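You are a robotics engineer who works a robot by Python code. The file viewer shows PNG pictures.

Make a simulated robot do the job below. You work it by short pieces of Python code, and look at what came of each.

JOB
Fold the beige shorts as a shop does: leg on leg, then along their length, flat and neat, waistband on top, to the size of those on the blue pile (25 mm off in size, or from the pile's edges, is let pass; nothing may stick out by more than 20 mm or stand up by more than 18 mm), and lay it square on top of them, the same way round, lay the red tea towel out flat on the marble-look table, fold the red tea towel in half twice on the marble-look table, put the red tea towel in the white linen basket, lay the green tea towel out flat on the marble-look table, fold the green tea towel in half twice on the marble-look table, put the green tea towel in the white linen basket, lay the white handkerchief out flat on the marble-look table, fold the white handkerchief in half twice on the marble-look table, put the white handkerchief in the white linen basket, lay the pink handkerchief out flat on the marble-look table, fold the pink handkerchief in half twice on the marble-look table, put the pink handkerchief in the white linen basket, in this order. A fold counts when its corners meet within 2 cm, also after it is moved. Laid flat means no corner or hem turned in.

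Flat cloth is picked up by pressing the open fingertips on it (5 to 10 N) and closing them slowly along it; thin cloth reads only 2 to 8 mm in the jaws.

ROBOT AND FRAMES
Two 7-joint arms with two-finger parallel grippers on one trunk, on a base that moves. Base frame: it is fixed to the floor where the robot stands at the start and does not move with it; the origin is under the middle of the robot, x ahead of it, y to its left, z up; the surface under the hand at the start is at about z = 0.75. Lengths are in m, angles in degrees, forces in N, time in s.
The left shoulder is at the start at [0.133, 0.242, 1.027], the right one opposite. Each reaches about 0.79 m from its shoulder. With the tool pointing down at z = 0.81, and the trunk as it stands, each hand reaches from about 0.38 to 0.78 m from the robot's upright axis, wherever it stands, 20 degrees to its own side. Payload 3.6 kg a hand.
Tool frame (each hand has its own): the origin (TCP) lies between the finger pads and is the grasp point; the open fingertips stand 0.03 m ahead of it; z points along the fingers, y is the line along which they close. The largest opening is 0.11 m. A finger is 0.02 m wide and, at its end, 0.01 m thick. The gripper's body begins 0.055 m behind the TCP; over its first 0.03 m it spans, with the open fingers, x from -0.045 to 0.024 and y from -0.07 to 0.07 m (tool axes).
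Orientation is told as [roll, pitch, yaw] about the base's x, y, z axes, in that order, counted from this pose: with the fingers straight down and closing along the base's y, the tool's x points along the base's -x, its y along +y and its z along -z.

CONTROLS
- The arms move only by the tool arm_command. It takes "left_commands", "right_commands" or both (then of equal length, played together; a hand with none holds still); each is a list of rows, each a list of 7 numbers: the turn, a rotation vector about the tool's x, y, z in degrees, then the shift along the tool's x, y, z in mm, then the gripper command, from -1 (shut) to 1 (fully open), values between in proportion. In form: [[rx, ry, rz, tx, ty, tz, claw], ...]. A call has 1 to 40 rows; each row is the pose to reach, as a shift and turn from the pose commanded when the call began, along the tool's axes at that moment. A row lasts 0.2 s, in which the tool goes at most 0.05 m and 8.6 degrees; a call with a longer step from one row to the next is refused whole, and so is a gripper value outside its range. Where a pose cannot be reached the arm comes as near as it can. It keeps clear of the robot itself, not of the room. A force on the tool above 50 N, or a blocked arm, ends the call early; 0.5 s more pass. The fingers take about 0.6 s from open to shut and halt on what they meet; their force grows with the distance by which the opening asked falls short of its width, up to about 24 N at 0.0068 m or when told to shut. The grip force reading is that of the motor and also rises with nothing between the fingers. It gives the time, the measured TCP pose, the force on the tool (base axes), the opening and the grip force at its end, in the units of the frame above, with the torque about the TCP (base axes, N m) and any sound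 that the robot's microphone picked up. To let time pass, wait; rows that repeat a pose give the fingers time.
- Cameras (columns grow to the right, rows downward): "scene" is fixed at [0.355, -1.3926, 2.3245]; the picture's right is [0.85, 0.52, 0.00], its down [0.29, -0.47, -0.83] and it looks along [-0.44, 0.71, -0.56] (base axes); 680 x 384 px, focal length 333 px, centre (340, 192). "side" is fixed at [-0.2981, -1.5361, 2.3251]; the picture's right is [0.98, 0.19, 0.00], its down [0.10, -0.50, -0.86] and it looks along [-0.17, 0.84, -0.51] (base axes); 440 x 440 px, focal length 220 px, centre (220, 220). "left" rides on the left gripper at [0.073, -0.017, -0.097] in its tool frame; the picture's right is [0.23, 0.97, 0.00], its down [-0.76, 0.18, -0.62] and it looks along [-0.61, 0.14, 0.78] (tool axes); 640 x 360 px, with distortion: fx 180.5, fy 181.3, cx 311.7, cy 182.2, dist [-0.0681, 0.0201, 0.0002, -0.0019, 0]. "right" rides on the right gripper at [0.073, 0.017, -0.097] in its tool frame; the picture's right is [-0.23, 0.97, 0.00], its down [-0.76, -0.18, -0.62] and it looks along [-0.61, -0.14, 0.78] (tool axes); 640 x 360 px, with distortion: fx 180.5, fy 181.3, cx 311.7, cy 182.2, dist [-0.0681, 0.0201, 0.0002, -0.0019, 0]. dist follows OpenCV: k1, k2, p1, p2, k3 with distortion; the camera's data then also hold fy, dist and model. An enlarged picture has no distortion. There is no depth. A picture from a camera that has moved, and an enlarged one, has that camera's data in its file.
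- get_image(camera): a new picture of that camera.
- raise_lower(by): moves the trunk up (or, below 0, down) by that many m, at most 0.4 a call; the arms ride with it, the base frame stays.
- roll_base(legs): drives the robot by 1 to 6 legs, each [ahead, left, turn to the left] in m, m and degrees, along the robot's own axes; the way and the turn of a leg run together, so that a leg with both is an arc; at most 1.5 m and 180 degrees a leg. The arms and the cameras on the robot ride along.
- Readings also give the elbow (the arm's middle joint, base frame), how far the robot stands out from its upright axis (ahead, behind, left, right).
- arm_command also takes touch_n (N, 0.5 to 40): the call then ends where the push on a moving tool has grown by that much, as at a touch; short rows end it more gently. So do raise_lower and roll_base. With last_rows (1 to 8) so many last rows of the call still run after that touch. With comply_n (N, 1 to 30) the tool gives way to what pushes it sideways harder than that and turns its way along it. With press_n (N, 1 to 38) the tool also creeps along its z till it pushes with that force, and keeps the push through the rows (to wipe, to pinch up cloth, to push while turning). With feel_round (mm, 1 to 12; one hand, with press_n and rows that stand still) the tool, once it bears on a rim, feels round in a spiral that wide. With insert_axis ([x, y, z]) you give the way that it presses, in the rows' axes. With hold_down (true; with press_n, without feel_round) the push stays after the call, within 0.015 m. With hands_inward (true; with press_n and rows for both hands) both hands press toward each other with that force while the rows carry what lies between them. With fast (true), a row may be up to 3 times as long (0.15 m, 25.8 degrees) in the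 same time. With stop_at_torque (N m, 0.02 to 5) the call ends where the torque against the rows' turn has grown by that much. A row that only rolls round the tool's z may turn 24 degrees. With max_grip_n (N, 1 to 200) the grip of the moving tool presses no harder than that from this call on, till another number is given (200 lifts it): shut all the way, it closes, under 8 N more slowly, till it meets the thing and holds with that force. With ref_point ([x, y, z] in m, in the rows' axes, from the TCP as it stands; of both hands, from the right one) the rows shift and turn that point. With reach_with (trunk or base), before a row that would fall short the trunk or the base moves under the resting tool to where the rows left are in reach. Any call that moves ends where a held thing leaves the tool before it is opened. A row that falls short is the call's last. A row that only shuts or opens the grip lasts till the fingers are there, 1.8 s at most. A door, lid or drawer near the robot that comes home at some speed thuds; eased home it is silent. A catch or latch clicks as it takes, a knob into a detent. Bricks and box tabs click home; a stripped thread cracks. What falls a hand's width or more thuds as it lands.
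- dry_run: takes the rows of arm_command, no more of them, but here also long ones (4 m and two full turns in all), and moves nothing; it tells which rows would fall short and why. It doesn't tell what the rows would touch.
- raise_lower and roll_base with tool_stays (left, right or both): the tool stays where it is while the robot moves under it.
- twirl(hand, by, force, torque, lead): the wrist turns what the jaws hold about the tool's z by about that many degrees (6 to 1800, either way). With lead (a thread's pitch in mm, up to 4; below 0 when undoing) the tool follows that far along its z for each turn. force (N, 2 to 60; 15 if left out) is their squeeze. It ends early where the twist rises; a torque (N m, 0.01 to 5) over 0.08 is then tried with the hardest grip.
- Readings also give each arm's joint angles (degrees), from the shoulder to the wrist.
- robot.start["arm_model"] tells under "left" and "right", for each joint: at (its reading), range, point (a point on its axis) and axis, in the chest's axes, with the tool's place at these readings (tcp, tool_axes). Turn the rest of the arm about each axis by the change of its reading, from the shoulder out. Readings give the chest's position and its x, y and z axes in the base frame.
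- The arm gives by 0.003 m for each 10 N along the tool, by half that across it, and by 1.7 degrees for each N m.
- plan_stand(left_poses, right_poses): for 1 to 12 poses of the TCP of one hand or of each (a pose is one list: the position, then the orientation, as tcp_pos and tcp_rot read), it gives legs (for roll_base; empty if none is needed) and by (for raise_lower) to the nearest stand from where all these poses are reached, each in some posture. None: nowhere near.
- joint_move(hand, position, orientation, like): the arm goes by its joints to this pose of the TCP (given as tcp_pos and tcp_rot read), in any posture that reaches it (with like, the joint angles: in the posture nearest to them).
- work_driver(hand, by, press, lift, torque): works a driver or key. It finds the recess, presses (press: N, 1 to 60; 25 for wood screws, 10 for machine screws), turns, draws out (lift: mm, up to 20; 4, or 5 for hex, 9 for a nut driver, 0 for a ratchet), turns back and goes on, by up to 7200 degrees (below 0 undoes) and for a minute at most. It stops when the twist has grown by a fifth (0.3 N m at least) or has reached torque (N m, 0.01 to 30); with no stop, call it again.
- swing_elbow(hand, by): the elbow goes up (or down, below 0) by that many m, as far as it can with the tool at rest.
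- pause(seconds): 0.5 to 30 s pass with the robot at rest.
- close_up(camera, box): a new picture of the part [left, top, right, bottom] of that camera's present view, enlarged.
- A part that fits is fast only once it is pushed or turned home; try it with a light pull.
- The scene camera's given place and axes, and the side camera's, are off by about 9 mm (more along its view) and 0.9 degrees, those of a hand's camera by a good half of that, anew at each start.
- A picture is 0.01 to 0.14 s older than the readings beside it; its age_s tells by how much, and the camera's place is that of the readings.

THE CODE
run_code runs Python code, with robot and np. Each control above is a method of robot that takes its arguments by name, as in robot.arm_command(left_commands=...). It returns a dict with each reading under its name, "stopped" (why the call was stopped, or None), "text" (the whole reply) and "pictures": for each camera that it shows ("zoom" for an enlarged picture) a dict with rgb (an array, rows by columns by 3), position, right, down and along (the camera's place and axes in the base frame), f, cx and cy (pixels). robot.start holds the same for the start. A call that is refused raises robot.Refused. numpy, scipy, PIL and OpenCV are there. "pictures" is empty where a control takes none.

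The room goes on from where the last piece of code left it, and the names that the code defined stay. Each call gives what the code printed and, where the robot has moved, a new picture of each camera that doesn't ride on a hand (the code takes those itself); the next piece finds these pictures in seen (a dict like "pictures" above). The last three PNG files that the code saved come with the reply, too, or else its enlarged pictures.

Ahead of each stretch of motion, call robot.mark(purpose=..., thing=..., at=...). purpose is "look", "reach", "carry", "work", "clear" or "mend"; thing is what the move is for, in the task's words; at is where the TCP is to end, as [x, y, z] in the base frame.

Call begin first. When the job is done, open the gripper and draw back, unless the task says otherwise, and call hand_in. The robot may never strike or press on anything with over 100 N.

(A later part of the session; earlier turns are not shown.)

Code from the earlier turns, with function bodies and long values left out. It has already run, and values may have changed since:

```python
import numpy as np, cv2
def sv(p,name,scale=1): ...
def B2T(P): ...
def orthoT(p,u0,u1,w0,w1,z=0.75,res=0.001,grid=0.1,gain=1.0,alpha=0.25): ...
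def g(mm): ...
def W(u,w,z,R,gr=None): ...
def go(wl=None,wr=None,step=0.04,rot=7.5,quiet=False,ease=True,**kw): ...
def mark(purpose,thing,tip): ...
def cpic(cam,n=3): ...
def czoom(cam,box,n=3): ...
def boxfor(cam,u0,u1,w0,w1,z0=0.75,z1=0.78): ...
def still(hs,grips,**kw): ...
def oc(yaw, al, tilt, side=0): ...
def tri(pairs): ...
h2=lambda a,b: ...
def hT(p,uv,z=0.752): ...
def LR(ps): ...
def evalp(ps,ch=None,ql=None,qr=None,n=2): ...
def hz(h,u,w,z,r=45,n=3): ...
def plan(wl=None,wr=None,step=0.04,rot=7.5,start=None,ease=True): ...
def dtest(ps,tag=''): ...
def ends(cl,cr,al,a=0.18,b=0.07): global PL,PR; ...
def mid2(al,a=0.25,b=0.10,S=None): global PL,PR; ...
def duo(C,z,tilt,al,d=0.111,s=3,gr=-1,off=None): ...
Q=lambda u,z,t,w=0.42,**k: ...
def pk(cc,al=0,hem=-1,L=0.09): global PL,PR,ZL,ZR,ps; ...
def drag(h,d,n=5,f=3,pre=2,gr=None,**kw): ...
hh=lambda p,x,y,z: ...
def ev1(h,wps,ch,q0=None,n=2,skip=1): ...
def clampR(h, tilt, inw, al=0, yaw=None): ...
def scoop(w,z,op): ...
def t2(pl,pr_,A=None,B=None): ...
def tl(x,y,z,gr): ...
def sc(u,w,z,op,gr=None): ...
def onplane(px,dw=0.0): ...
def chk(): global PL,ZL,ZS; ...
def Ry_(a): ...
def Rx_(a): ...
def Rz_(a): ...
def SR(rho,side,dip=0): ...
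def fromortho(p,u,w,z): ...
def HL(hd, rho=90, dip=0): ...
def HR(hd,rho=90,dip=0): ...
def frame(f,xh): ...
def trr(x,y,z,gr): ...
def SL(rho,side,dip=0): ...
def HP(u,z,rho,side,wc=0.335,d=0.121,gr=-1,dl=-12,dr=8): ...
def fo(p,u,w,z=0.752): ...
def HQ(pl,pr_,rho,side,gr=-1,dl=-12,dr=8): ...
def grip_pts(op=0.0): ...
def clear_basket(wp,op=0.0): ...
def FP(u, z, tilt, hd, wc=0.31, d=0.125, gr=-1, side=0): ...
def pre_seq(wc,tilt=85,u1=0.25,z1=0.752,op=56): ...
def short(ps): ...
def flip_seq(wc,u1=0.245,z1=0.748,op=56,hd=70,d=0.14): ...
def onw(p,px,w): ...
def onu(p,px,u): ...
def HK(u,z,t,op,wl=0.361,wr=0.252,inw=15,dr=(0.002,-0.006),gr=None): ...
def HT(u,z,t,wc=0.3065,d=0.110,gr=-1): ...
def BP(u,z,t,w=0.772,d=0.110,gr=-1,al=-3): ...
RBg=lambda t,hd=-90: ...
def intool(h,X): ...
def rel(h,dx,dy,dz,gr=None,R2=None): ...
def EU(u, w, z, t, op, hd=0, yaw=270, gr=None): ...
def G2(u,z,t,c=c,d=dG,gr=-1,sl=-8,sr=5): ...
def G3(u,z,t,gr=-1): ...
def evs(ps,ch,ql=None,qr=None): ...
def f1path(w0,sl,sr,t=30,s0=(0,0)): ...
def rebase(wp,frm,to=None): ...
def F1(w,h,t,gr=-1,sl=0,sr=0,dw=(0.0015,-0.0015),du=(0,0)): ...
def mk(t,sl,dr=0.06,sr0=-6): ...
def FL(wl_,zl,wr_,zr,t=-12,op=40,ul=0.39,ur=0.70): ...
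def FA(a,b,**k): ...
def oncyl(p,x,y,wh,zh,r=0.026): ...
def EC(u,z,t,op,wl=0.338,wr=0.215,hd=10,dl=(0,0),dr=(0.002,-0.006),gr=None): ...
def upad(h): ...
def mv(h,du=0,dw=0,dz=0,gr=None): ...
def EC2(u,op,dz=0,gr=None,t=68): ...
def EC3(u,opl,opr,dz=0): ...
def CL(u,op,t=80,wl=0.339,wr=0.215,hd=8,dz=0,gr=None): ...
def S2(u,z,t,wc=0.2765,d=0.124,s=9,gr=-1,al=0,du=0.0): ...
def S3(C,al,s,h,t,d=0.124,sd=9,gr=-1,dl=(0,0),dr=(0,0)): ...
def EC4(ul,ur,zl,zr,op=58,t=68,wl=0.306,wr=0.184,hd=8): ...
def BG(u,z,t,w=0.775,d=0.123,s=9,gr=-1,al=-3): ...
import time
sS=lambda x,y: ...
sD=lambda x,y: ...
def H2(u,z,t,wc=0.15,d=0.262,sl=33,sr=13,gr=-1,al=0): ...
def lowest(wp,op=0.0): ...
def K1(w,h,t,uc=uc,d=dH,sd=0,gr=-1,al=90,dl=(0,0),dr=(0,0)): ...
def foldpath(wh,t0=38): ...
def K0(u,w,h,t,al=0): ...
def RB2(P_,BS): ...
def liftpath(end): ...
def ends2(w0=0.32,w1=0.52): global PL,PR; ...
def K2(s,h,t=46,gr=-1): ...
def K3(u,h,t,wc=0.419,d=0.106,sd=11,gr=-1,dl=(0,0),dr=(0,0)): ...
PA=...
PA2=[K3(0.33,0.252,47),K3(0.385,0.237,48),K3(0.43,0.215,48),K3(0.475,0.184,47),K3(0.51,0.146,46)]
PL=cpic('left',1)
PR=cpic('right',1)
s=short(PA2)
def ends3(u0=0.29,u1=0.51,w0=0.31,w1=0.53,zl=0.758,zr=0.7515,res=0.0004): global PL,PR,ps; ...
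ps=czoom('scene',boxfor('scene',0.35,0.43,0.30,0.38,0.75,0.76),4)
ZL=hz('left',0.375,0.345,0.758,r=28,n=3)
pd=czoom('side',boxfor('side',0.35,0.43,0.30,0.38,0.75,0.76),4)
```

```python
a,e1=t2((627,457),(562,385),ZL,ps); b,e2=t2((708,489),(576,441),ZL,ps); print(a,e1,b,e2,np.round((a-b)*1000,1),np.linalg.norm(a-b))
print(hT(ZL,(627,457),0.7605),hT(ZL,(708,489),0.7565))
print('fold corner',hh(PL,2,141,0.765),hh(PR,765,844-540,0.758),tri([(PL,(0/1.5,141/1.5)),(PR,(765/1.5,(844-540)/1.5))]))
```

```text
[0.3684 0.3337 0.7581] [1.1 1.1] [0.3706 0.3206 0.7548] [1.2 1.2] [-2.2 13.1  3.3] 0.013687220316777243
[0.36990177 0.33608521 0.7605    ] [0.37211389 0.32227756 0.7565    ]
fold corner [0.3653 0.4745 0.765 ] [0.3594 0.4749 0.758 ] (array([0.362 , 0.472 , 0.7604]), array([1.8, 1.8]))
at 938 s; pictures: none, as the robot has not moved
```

```python
def K4(s,h,t=46,gr=-1,f=1.0): return K3(0.376+s,h,t,wc=0.419-0.012*f,gr=gr,dl=(-0.003*f,0),dr=(0.003*f,0))
PB=[K4(0.115,0.132,f=0.2),K4(0.08,0.113,f=0.45),K4(0.052,0.09,f=0.7),K4(0.028,0.062,f=0.9),K4(0.012,0.038)]
s=short(PB+[K4(0,0.022)]); print(s,evalp(PB+[K4(0,0.022)])); assert s[1]=='--'
mark('work','white handkerchief, second fold',(0.373,0.46,0.778))
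go(*LR(PB),step=0.016,rot=5)
ends3(0.32,0.54,0.29,0.51)
ZL=hz('left',0.385,0.47,0.765,r=50); ZR=hz('right',0.385,0.335,0.76,r=50); sv(np.clip(np.vstack([ZL['rgb'],ZR['rgb']])*1.4,0,255),'c.png',1.5)
```

```text
(6, '--', 'every row is in reach')  l e0.000/0 marg [52, 43, 38, 33, 87, 87, 139] minelbz 1.02 r e0.000/0 marg [88, 37, 94, 30, 105, 62, 155] minelbz 0.82 gap 0.144
  >> left joints allow a turn about the tool's z of: [230.0, -210.0] | right joints allow a turn about the tool's z of: [150.0, -230.0] | stops so far: 1
left tip [0.3842 0.4598 0.7941] rot [46.5, -7.8, -77.8] F [0.6, 0.7, -1.5] w 0.0027 gf 24.2 elb [0.172 0.773 1.029] q [109.8, 24.3, -107.7, 109.2, 56.9, -75.1, 30.2]
right tip [0.3917 0.3532 0.7875] rot [-46.3, -7.9, 118.0] F [-0.2, 0.0, -1.0] w 0.0027 gf 23.6 elb [0.105 0.077 0.831] q [62.0, 24.4, -51.5, 112.0, 49.8, -99.3, -4.4]
t 941.3 base [-0.249  0.42 ] 1.4 chest [-0.136  0.423  1.036] stopped None
at 941 s; pictures: scene, side, a.png, b.png, c.png
```

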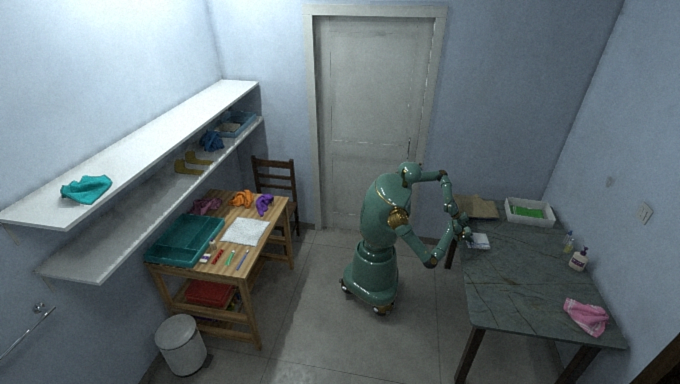

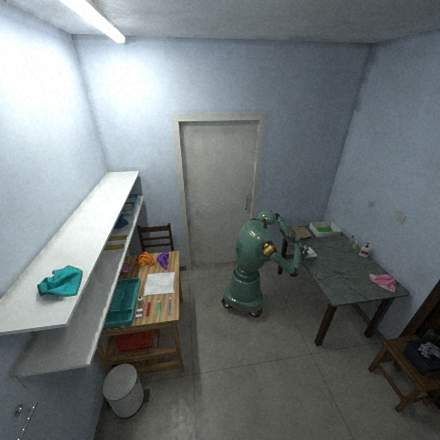

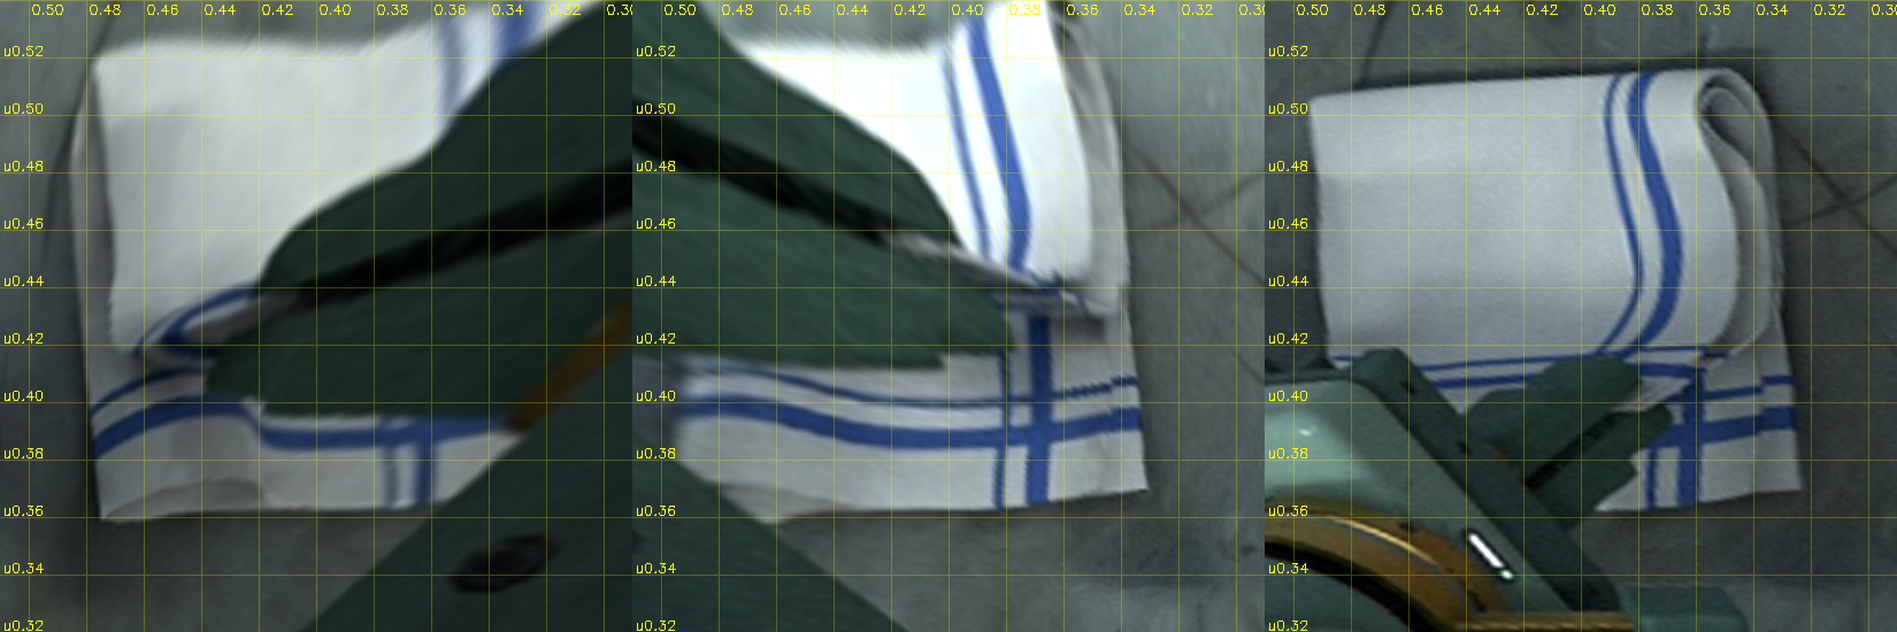

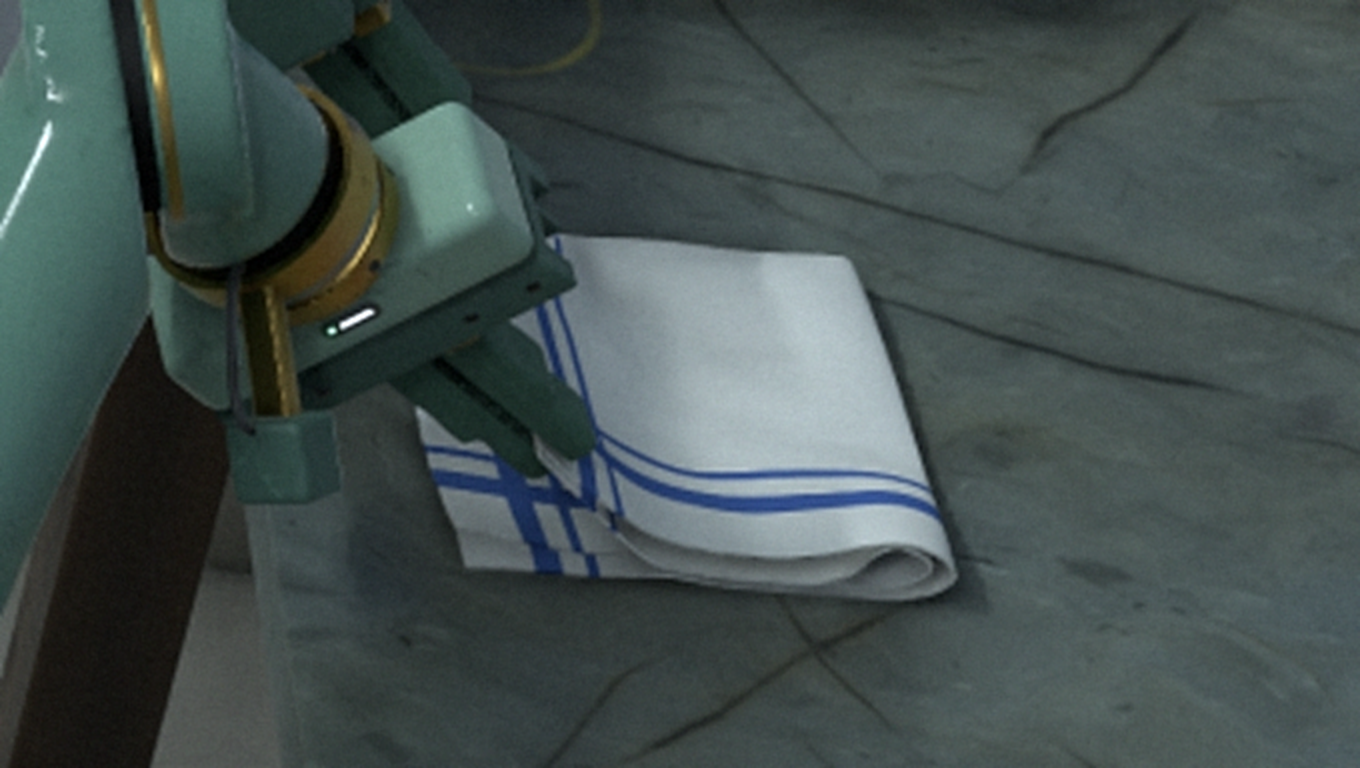

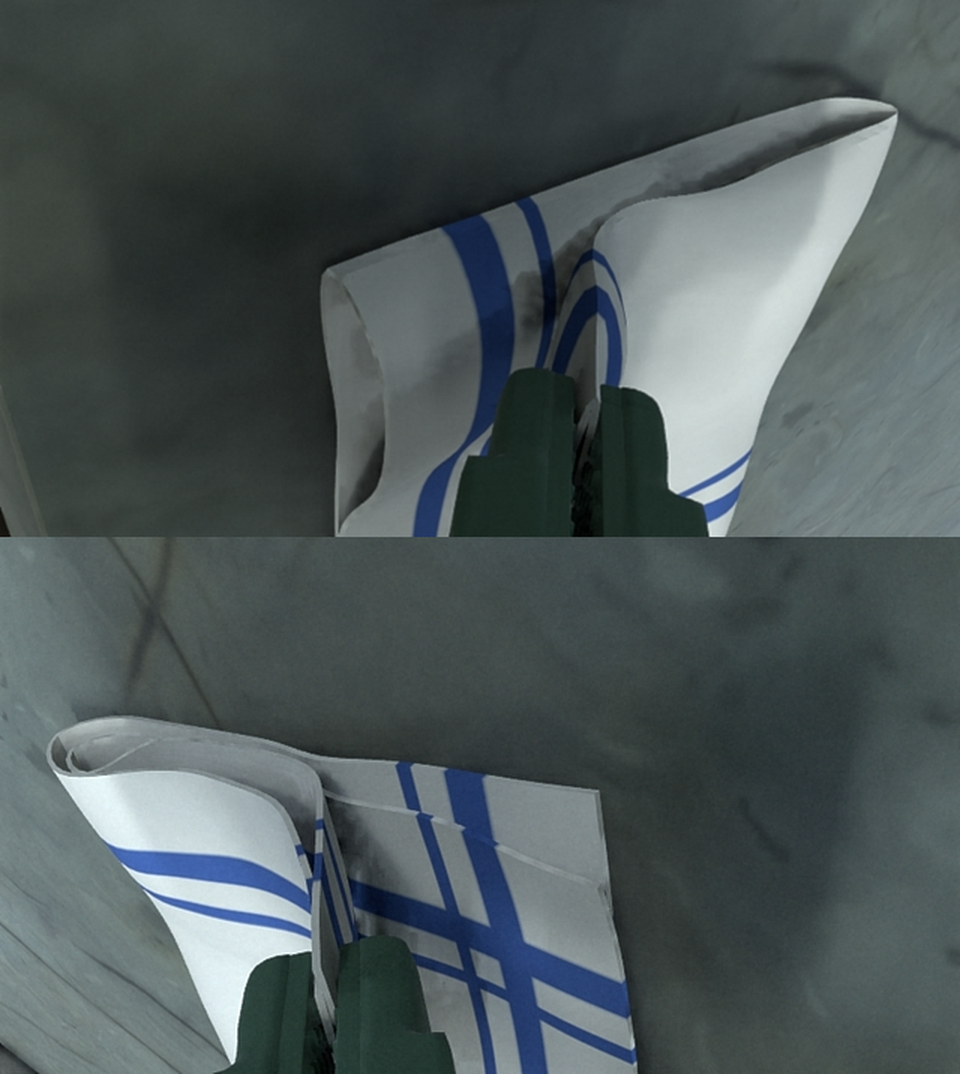

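```python
e=(W(0.369,0.4595,0.756+0.028,oc(270,0,46,-11),-1),W(0.376,0.3525,0.7495+0.022,oc(-270,0,46,11),-1))
s=short([e]); assert s[1]=='--'
go(*LR([e]),step=0.009,rot=5)
ends3(0.32,0.54,0.29,0.51)
ZL=hz('left',0.385,0.47,0.765,r=50); ZR=hz('right',0.385,0.335,0.76,r=50); sv(np.clip(np.vstack([ZL['rgb'],ZR['rgb']])*1.4,0,255),'c.png',1.5)
```

```text
>> left joints allow a turn about the tool's z of: [240.0, -210.0] | right joints allow a turn about the tool's z of: [140.0, -230.0] | stops so far: 1
left tip [0.3685 0.4594 0.7846] rot [46.4, -7.3, -77.8] F [0.6, 0.6, -1.8] w 0.0027 gf 24.0 elb [0.172 0.773 1.023] q [108.6, 24.3, -108.3, 111.9, 55.7, -78.1, 33.3]
right tip [0.3756 0.3526 0.772 ] rot [-46.4, -7.4, 118.0] F [-0.2, 0.1, -1.5] w 0.0027 gf 24.5 elb [0.092 0.072 0.821] q [59.2, 25.4, -52.7, 114.6, 47.0, -99.2, -3.1]
t 942.4 base [-0.249  0.42 ] 1.4 chest [-0.136  0.423  1.036] stopped None
at 943 s; pictures: scene, side, a.png, b.png, c.png
```

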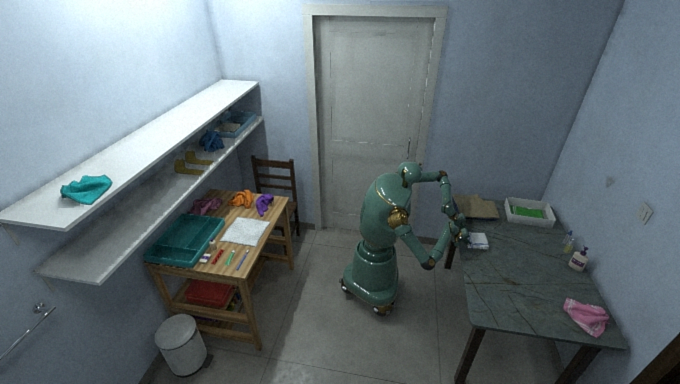

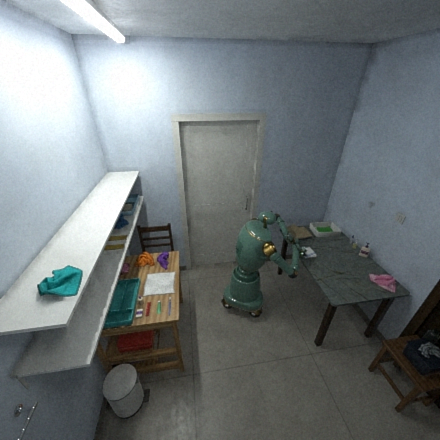

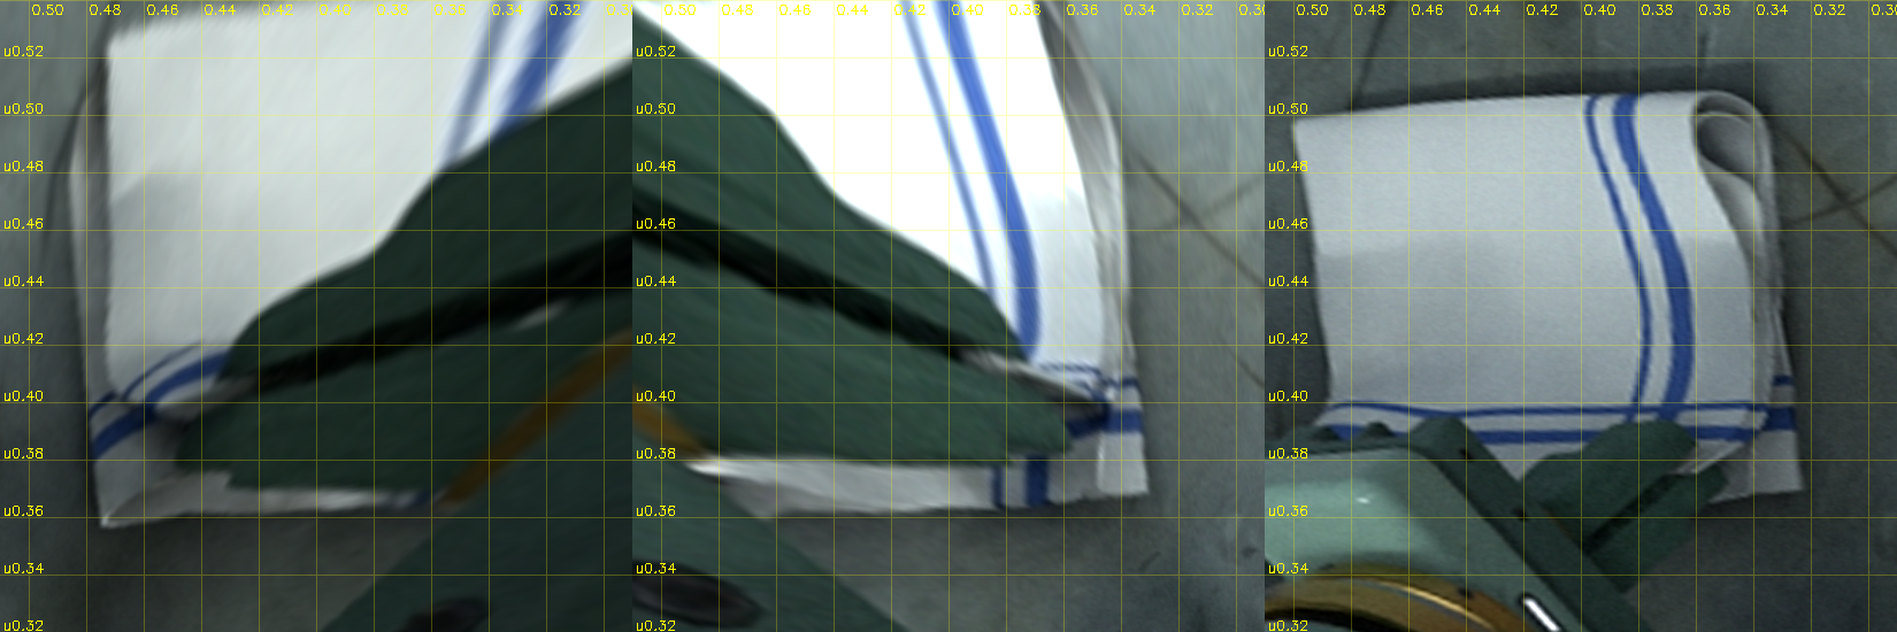

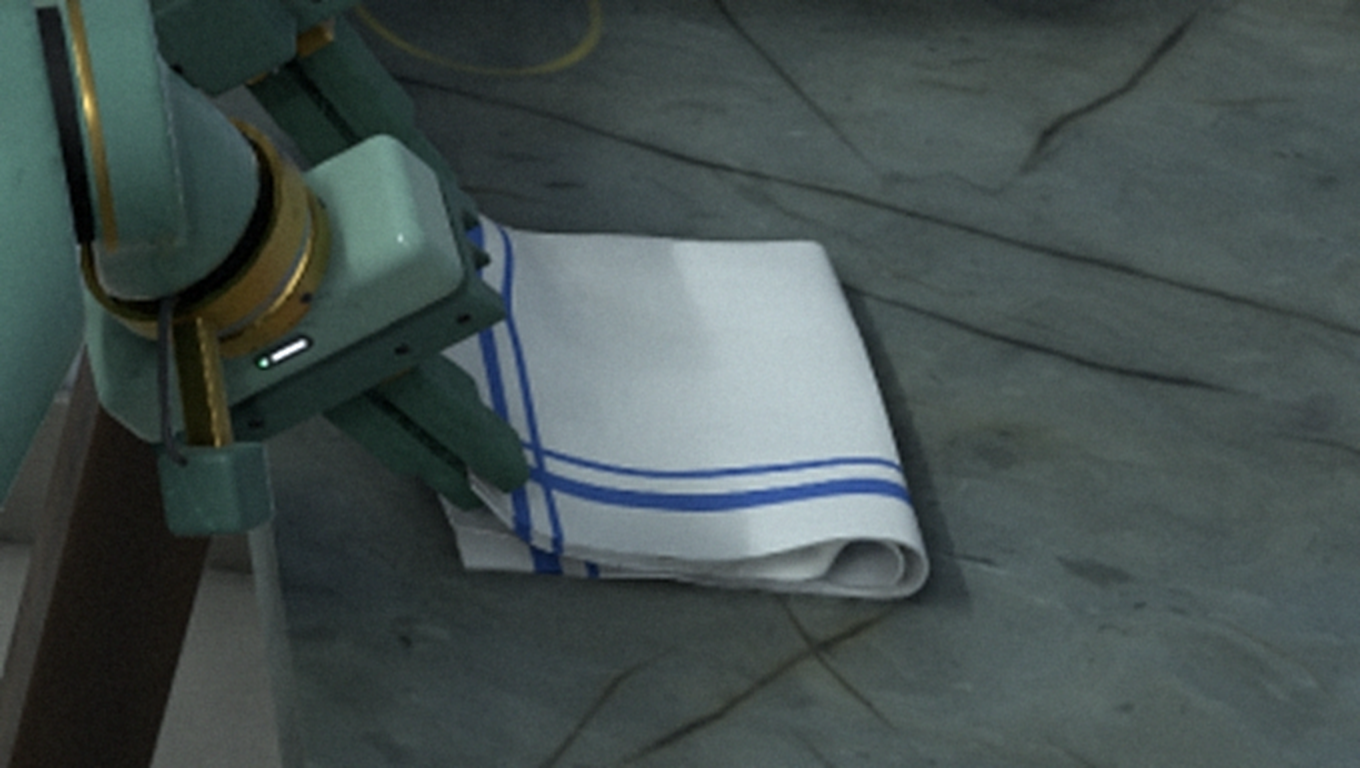

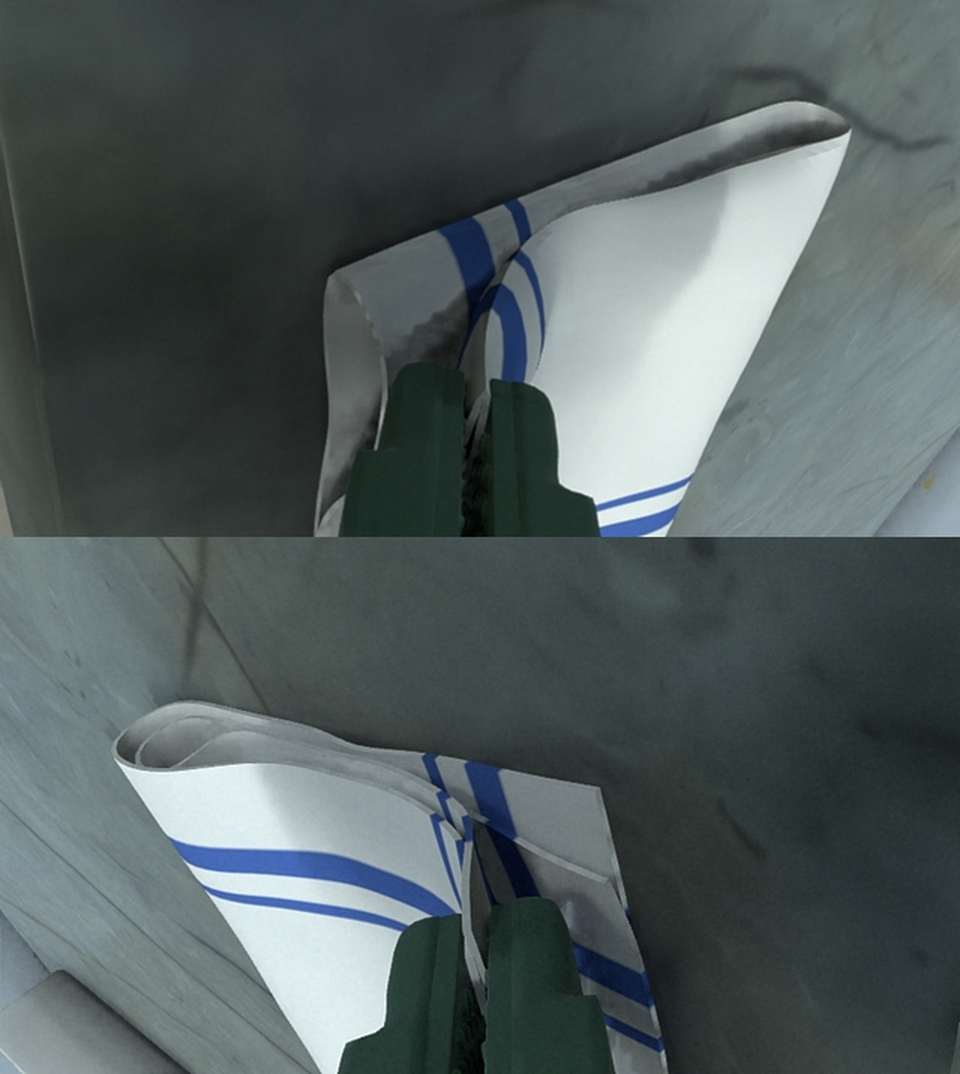

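```python
mark('clear','white handkerchief',(0.31,0.46,0.80))
still(['left','right'],[g(14),g(14)])
a0=(mv('left',du=-16,dw=3,dz=6,gr=g(14.5)),mv('right',du=-16,dw=-3,dz=6,gr=g(14.5)))
a1=(mv('left',du=-36,dw=4,dz=14,gr=g(18)),mv('right',du=-36,dw=-4,dz=16,gr=g(18)))
a2=(W(0.305,0.462,0.795,oc(270,-5,56,-6),g(30)),W(0.308,0.352,0.788,oc(-270,5,56,6),g(30)))
s=short([a0,a1,a2]); print(s); assert s[1]=='--'
go(*LR([a0,a1,a2]),step=0.018)
time.sleep(1)
ends3(0.31,0.53,0.29,0.51)
ZL=hz('left',0.375,0.46,0.765,r=40); ZR=hz('right',0.375,0.345,0.76,r=40); sv(np.clip(np.vstack([ZL['rgb'],ZR['rgb']])*1.3,0,255),'c.png',1.5)
```

```text
>> left_mean force: [0.65, 0.78, -1.63] | right_mean force: [-0.03, -0.11, -1.42] | left joints allow a turn about the tool's z of: [240.0, -210.0] | right joints allow a turn about the tool's z of: [140.0, -230.0] | stops so far: 1
(4, '--', 'every row is in reach')
  >> left joints allow a turn about the tool's z of: [260.0, -210.0] | right joints allow a turn about the tool's z of: [130.0, -250.0] | stops so far: 1
left tip [0.3042 0.4628 0.795 ] rot [56.0, -3.7, -80.3] F [0.9, 0.8, -1.9] w 0.0295 gf 0.1 elb [0.171 0.774 1.01 ] q [106.7, 24.3, -112.4, 128.0, 48.1, -99.5, 50.7]
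right tip [0.3073 0.3519 0.7872] rot [-56.5, -3.1, 119.8] F [0.0, -0.3, -1.3] w 0.0297 gf 0.0 elb [0.058 0.056 0.799] q [51.6, 28.9, -58.7, 131.5, 32.2, -106.2, 3.7]
t 945.1 base [-0.249  0.42 ] 1.4 chest [-0.136  0.423  1.036] stopped None
at 945 s; pictures: scene, side, a.png, b.png, c.png
```

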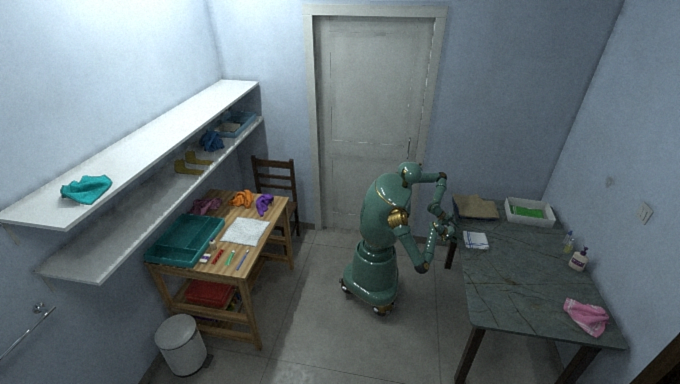

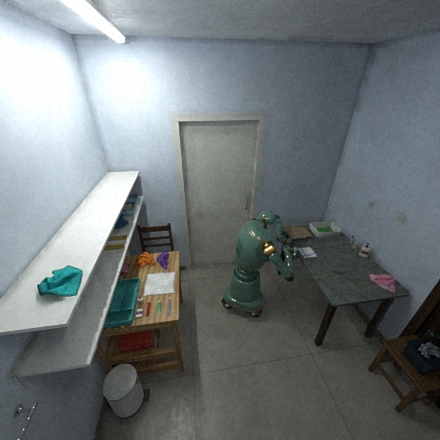

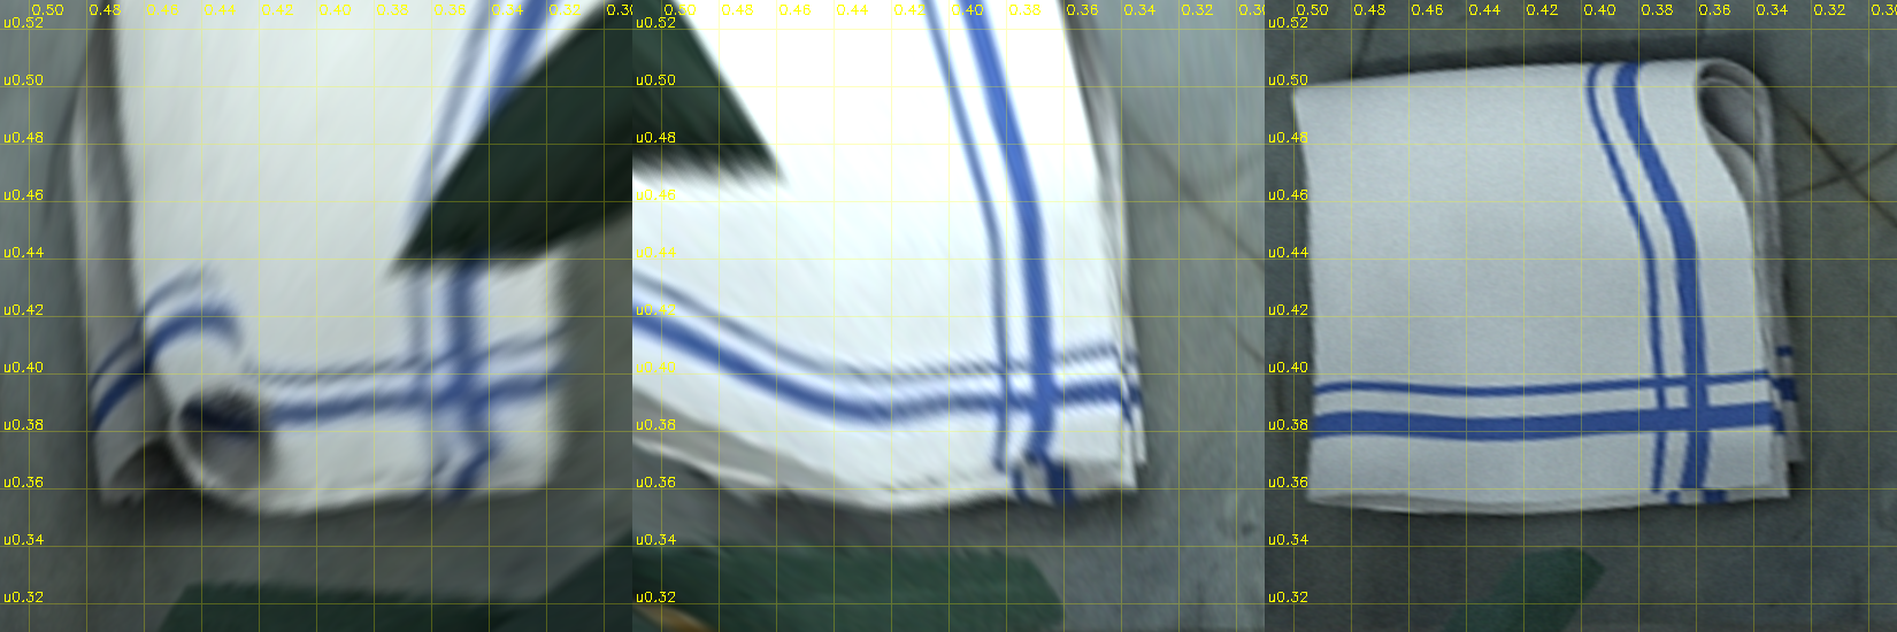

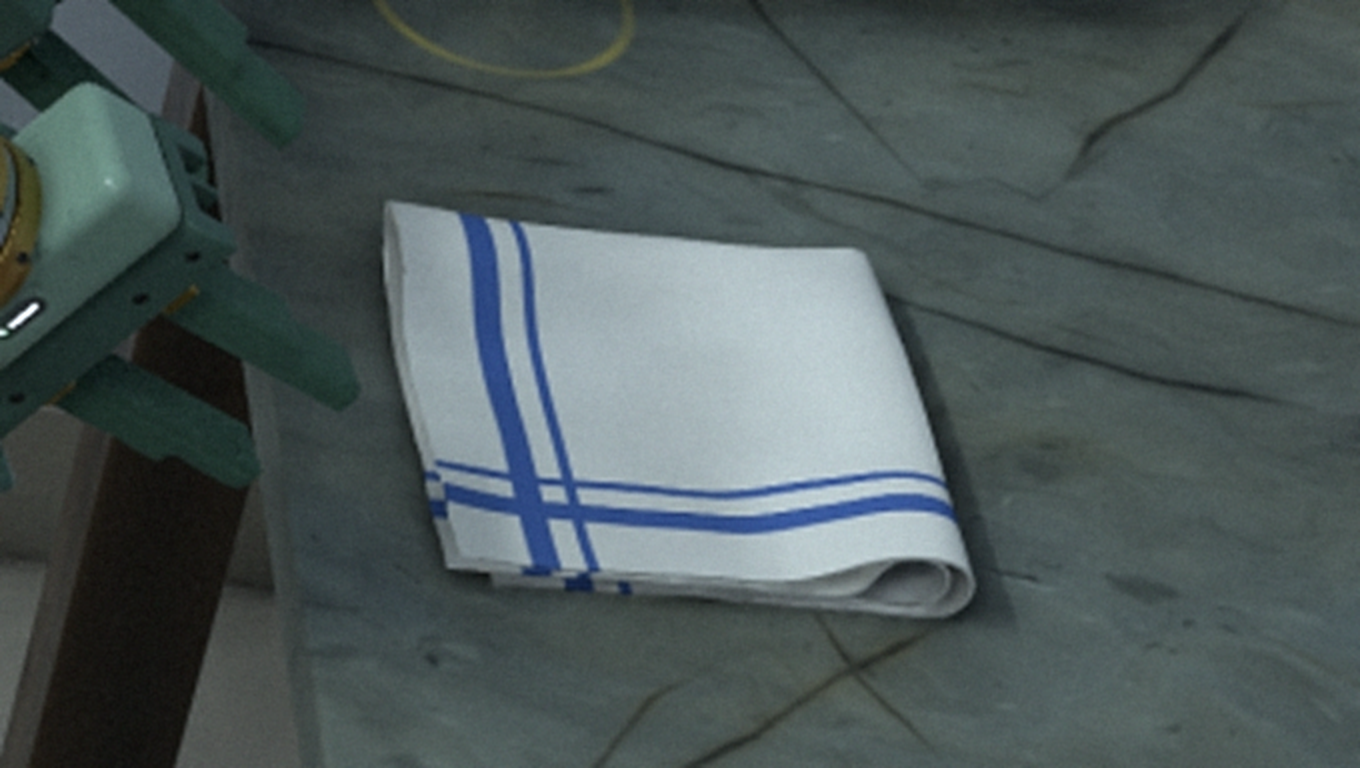

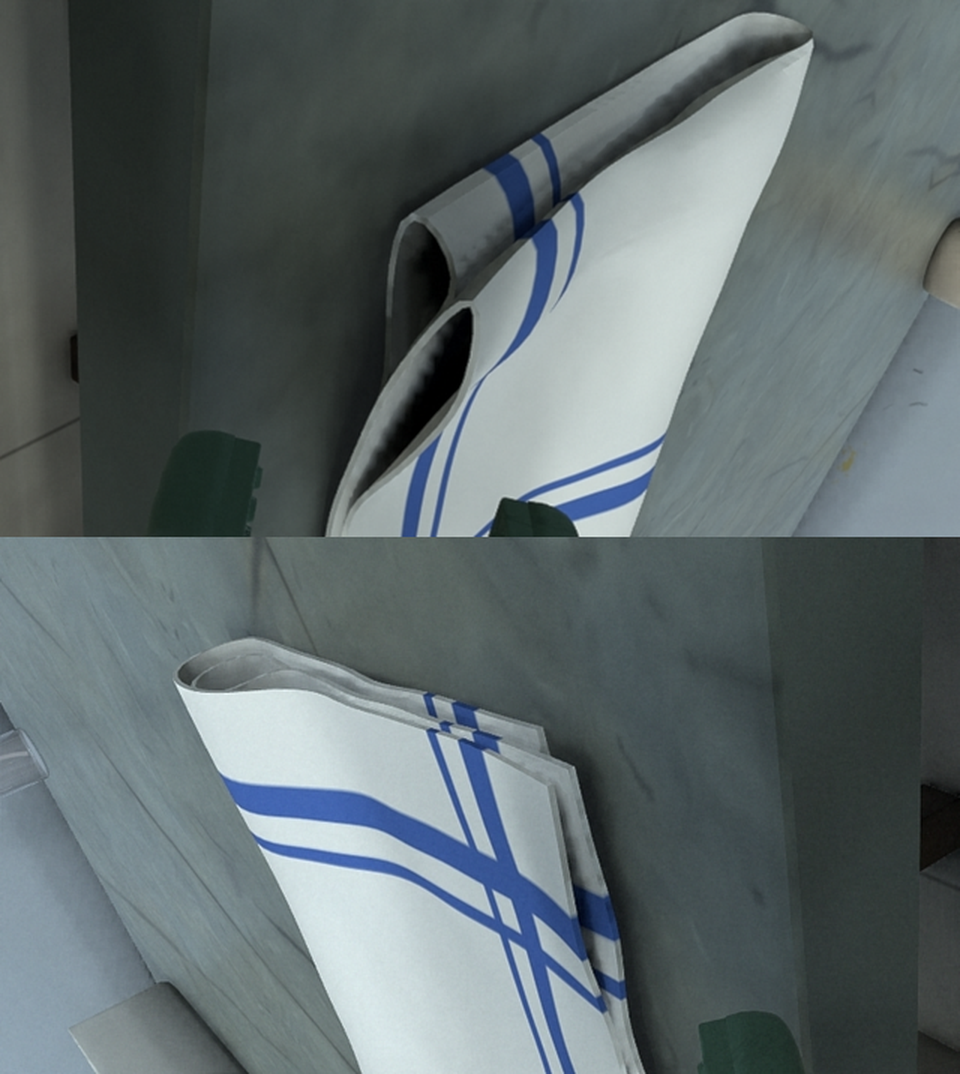

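```python
ZR2=hz('right',0.363,0.338,0.756,r=18,n=3); sv(np.clip(ZR2['rgb']*1.2,0,255),'a.png',2)
ps2=czoom('scene',boxfor('scene',0.35,0.39,0.31,0.36,0.75,0.76),4); sv(np.clip(ps2['rgb']*1.3,0,255),'b.png',2)
pd2=czoom('side',boxfor('side',0.33,0.41,0.30,0.50,0.75,0.78),4); sv(np.clip(pd2['rgb']*1.3,0,255),'c.png',2)
k=1.5
T_=lambda a,b:tri([(ZR,(a[0]/k,(a[1]-537)/k)),(ps,h2(*b))])
c1=T_((550,785),(455,557)); c2=T_((575,767),(447,568)); c4=T_((543,727),(492,585)); print(c1,c2,c4)
print([round(np.linalg.norm(x[0]-y[0])*1000,1) for x,y in((c1,c2),(c1,c4),(c2,c4))])
print(tri([(ZL,(468/k,302/k)),(ps,h2(390,201))]),hh(ZL,412,217,0.762))
```

```text
(array([0.3607, 0.3356, 0.753 ]), array([2.6, 2.6])) (array([0.3591, 0.3343, 0.7491]), array([2.4, 2.4])) (array([0.3725, 0.3329, 0.7459]), array([2.3, 2.3]))
[np.float64(4.4), np.float64(14.0), np.float64(13.8)]
(array([0.3512, 0.4691, 0.7746]), array([1.5, 1.5])) [0.3532 0.4769 0.762 ]
at 945 s; pictures: a.png, b.png, c.png
```

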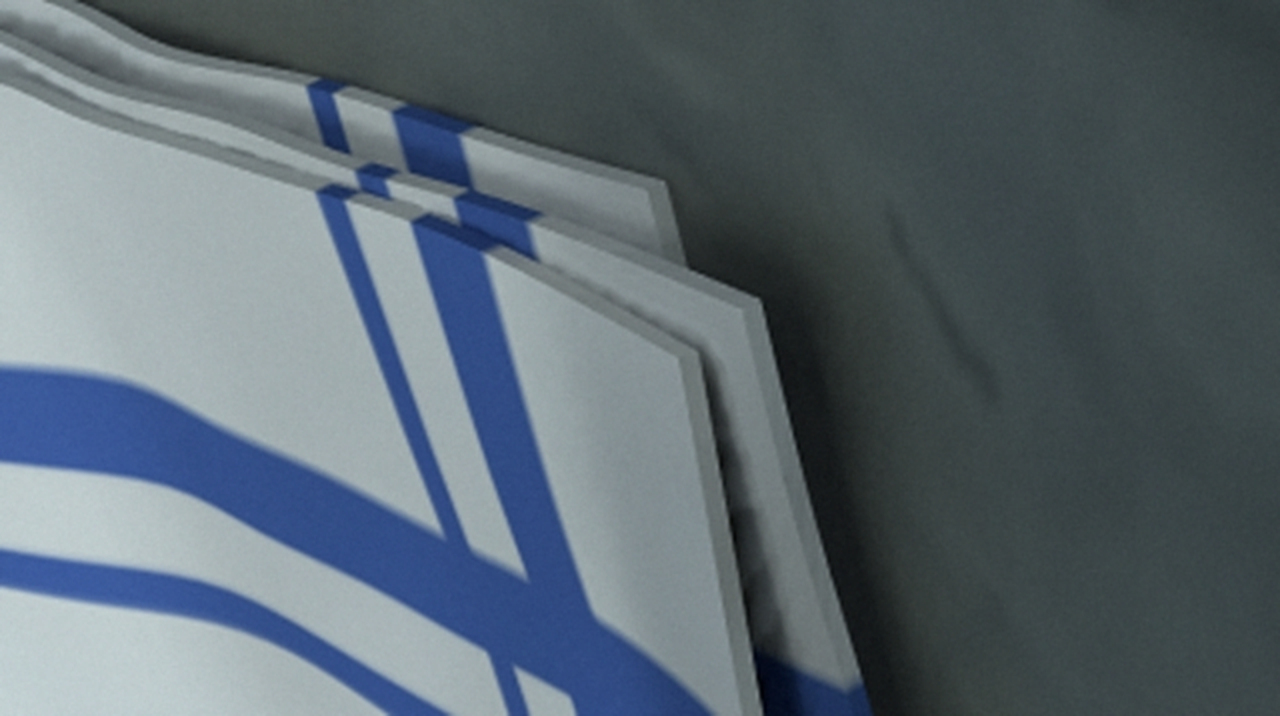

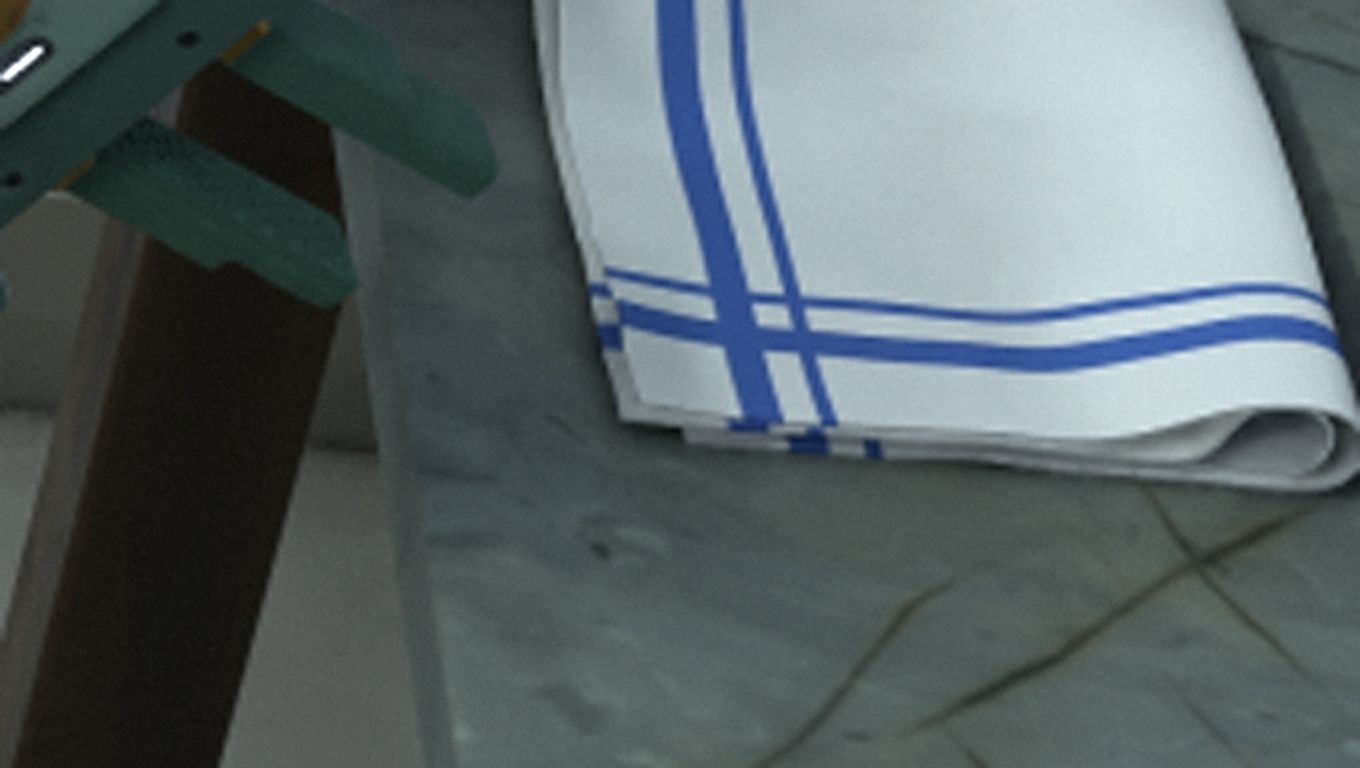

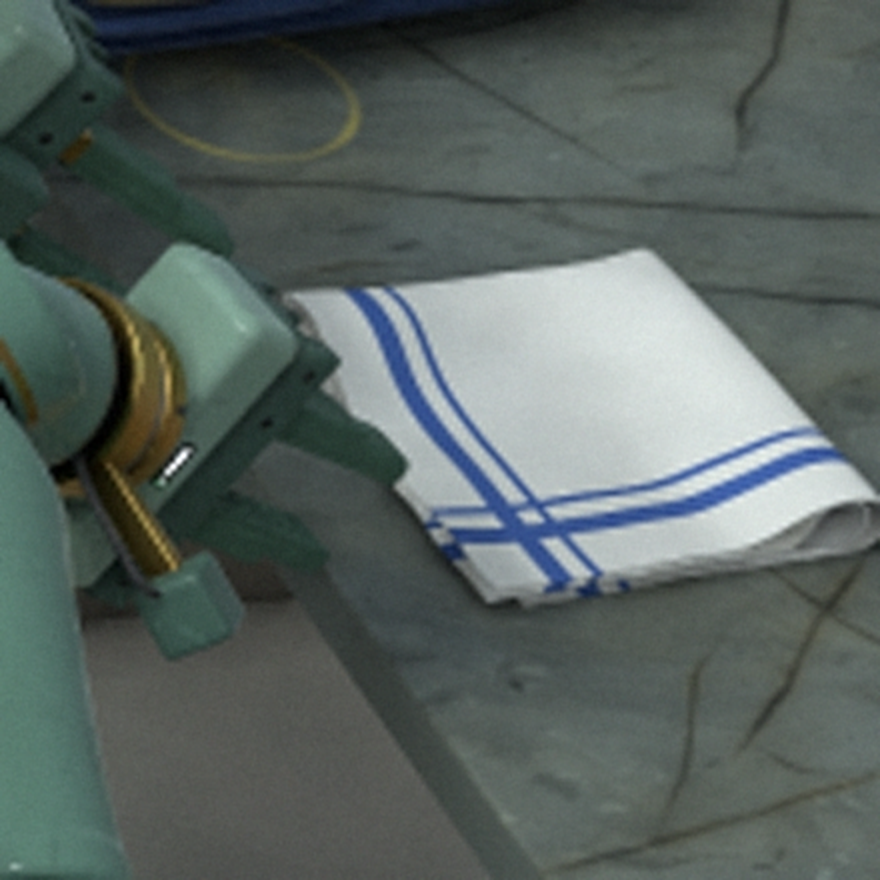

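```python
wl_,wr_=0.458,0.359; HD=13
E9=lambda ul,ur,zl,zr,op=90:EC4(ul,ur,zl,zr,op=op,wl=wl_,wr=wr_,hd=HD)
ps_=[E9(0.312,0.314,0.797,0.785,op=70),E9(0.335,0.338,0.792,0.775),E9(0.375,0.381,0.789,0.767),E9(0.376,0.382,0.765,0.758)]
s=short(ps_+[E9(0.319,0.32,0.76,0.753),CL(0.3105,58,80,wl_,wr_,hd=HD)]); print(s)
def slabclear(wp,op,top):
    X=np.array([B2T(p) for p in wp[0]+grip_pts(op)@wp[1].T]); 
    d=np.hypot(np.maximum(0.314-X[:,0],0),np.maximum(np.maximum(X[:,2]-top,top-0.0245-X[:,2]),0)); lowf=X[:,2]<top-0.012
    return round(d[lowf].min()*1000,1),round(X[lowf,0].max(),3)
res=plan(*LR(ps_),0.012)
for a,b in zip(res['left'],res['right']): print(np.round(B2T(a[0]),3),slabclear(a,(a[2]+1)*0.055,0.7555),slabclear(b,(b[2]+1)*0.055,0.749),round((a[2]+1)*55))
```

```text
(9, '--', 'every row is in reach')
Traceback (most recent call last):
  File "code430", line 10, in <module>
    for a,b in zip(res['left'],res['right']): print(np.round(B2T(a[0]),3),slabclear(a,(a[2]+1)*0.055,0.7555),slabclear(b,(b[2]+1)*0.055,0.749),round((a[2]+1)*55))
                                                                          ~~~~~~~~~^^^^^^^^^^^^^^^^^^^^^^^^^
  File "code430", line 8, in slabclear
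    return round(d[lowf].min()*1000,1),round(X[lowf,0].max(),3)
                 ~~~~~~~~~~~^^
ValueError: zero-size array to reduction operation minimum which has no identity
at 945 s; pictures: scene, side
```

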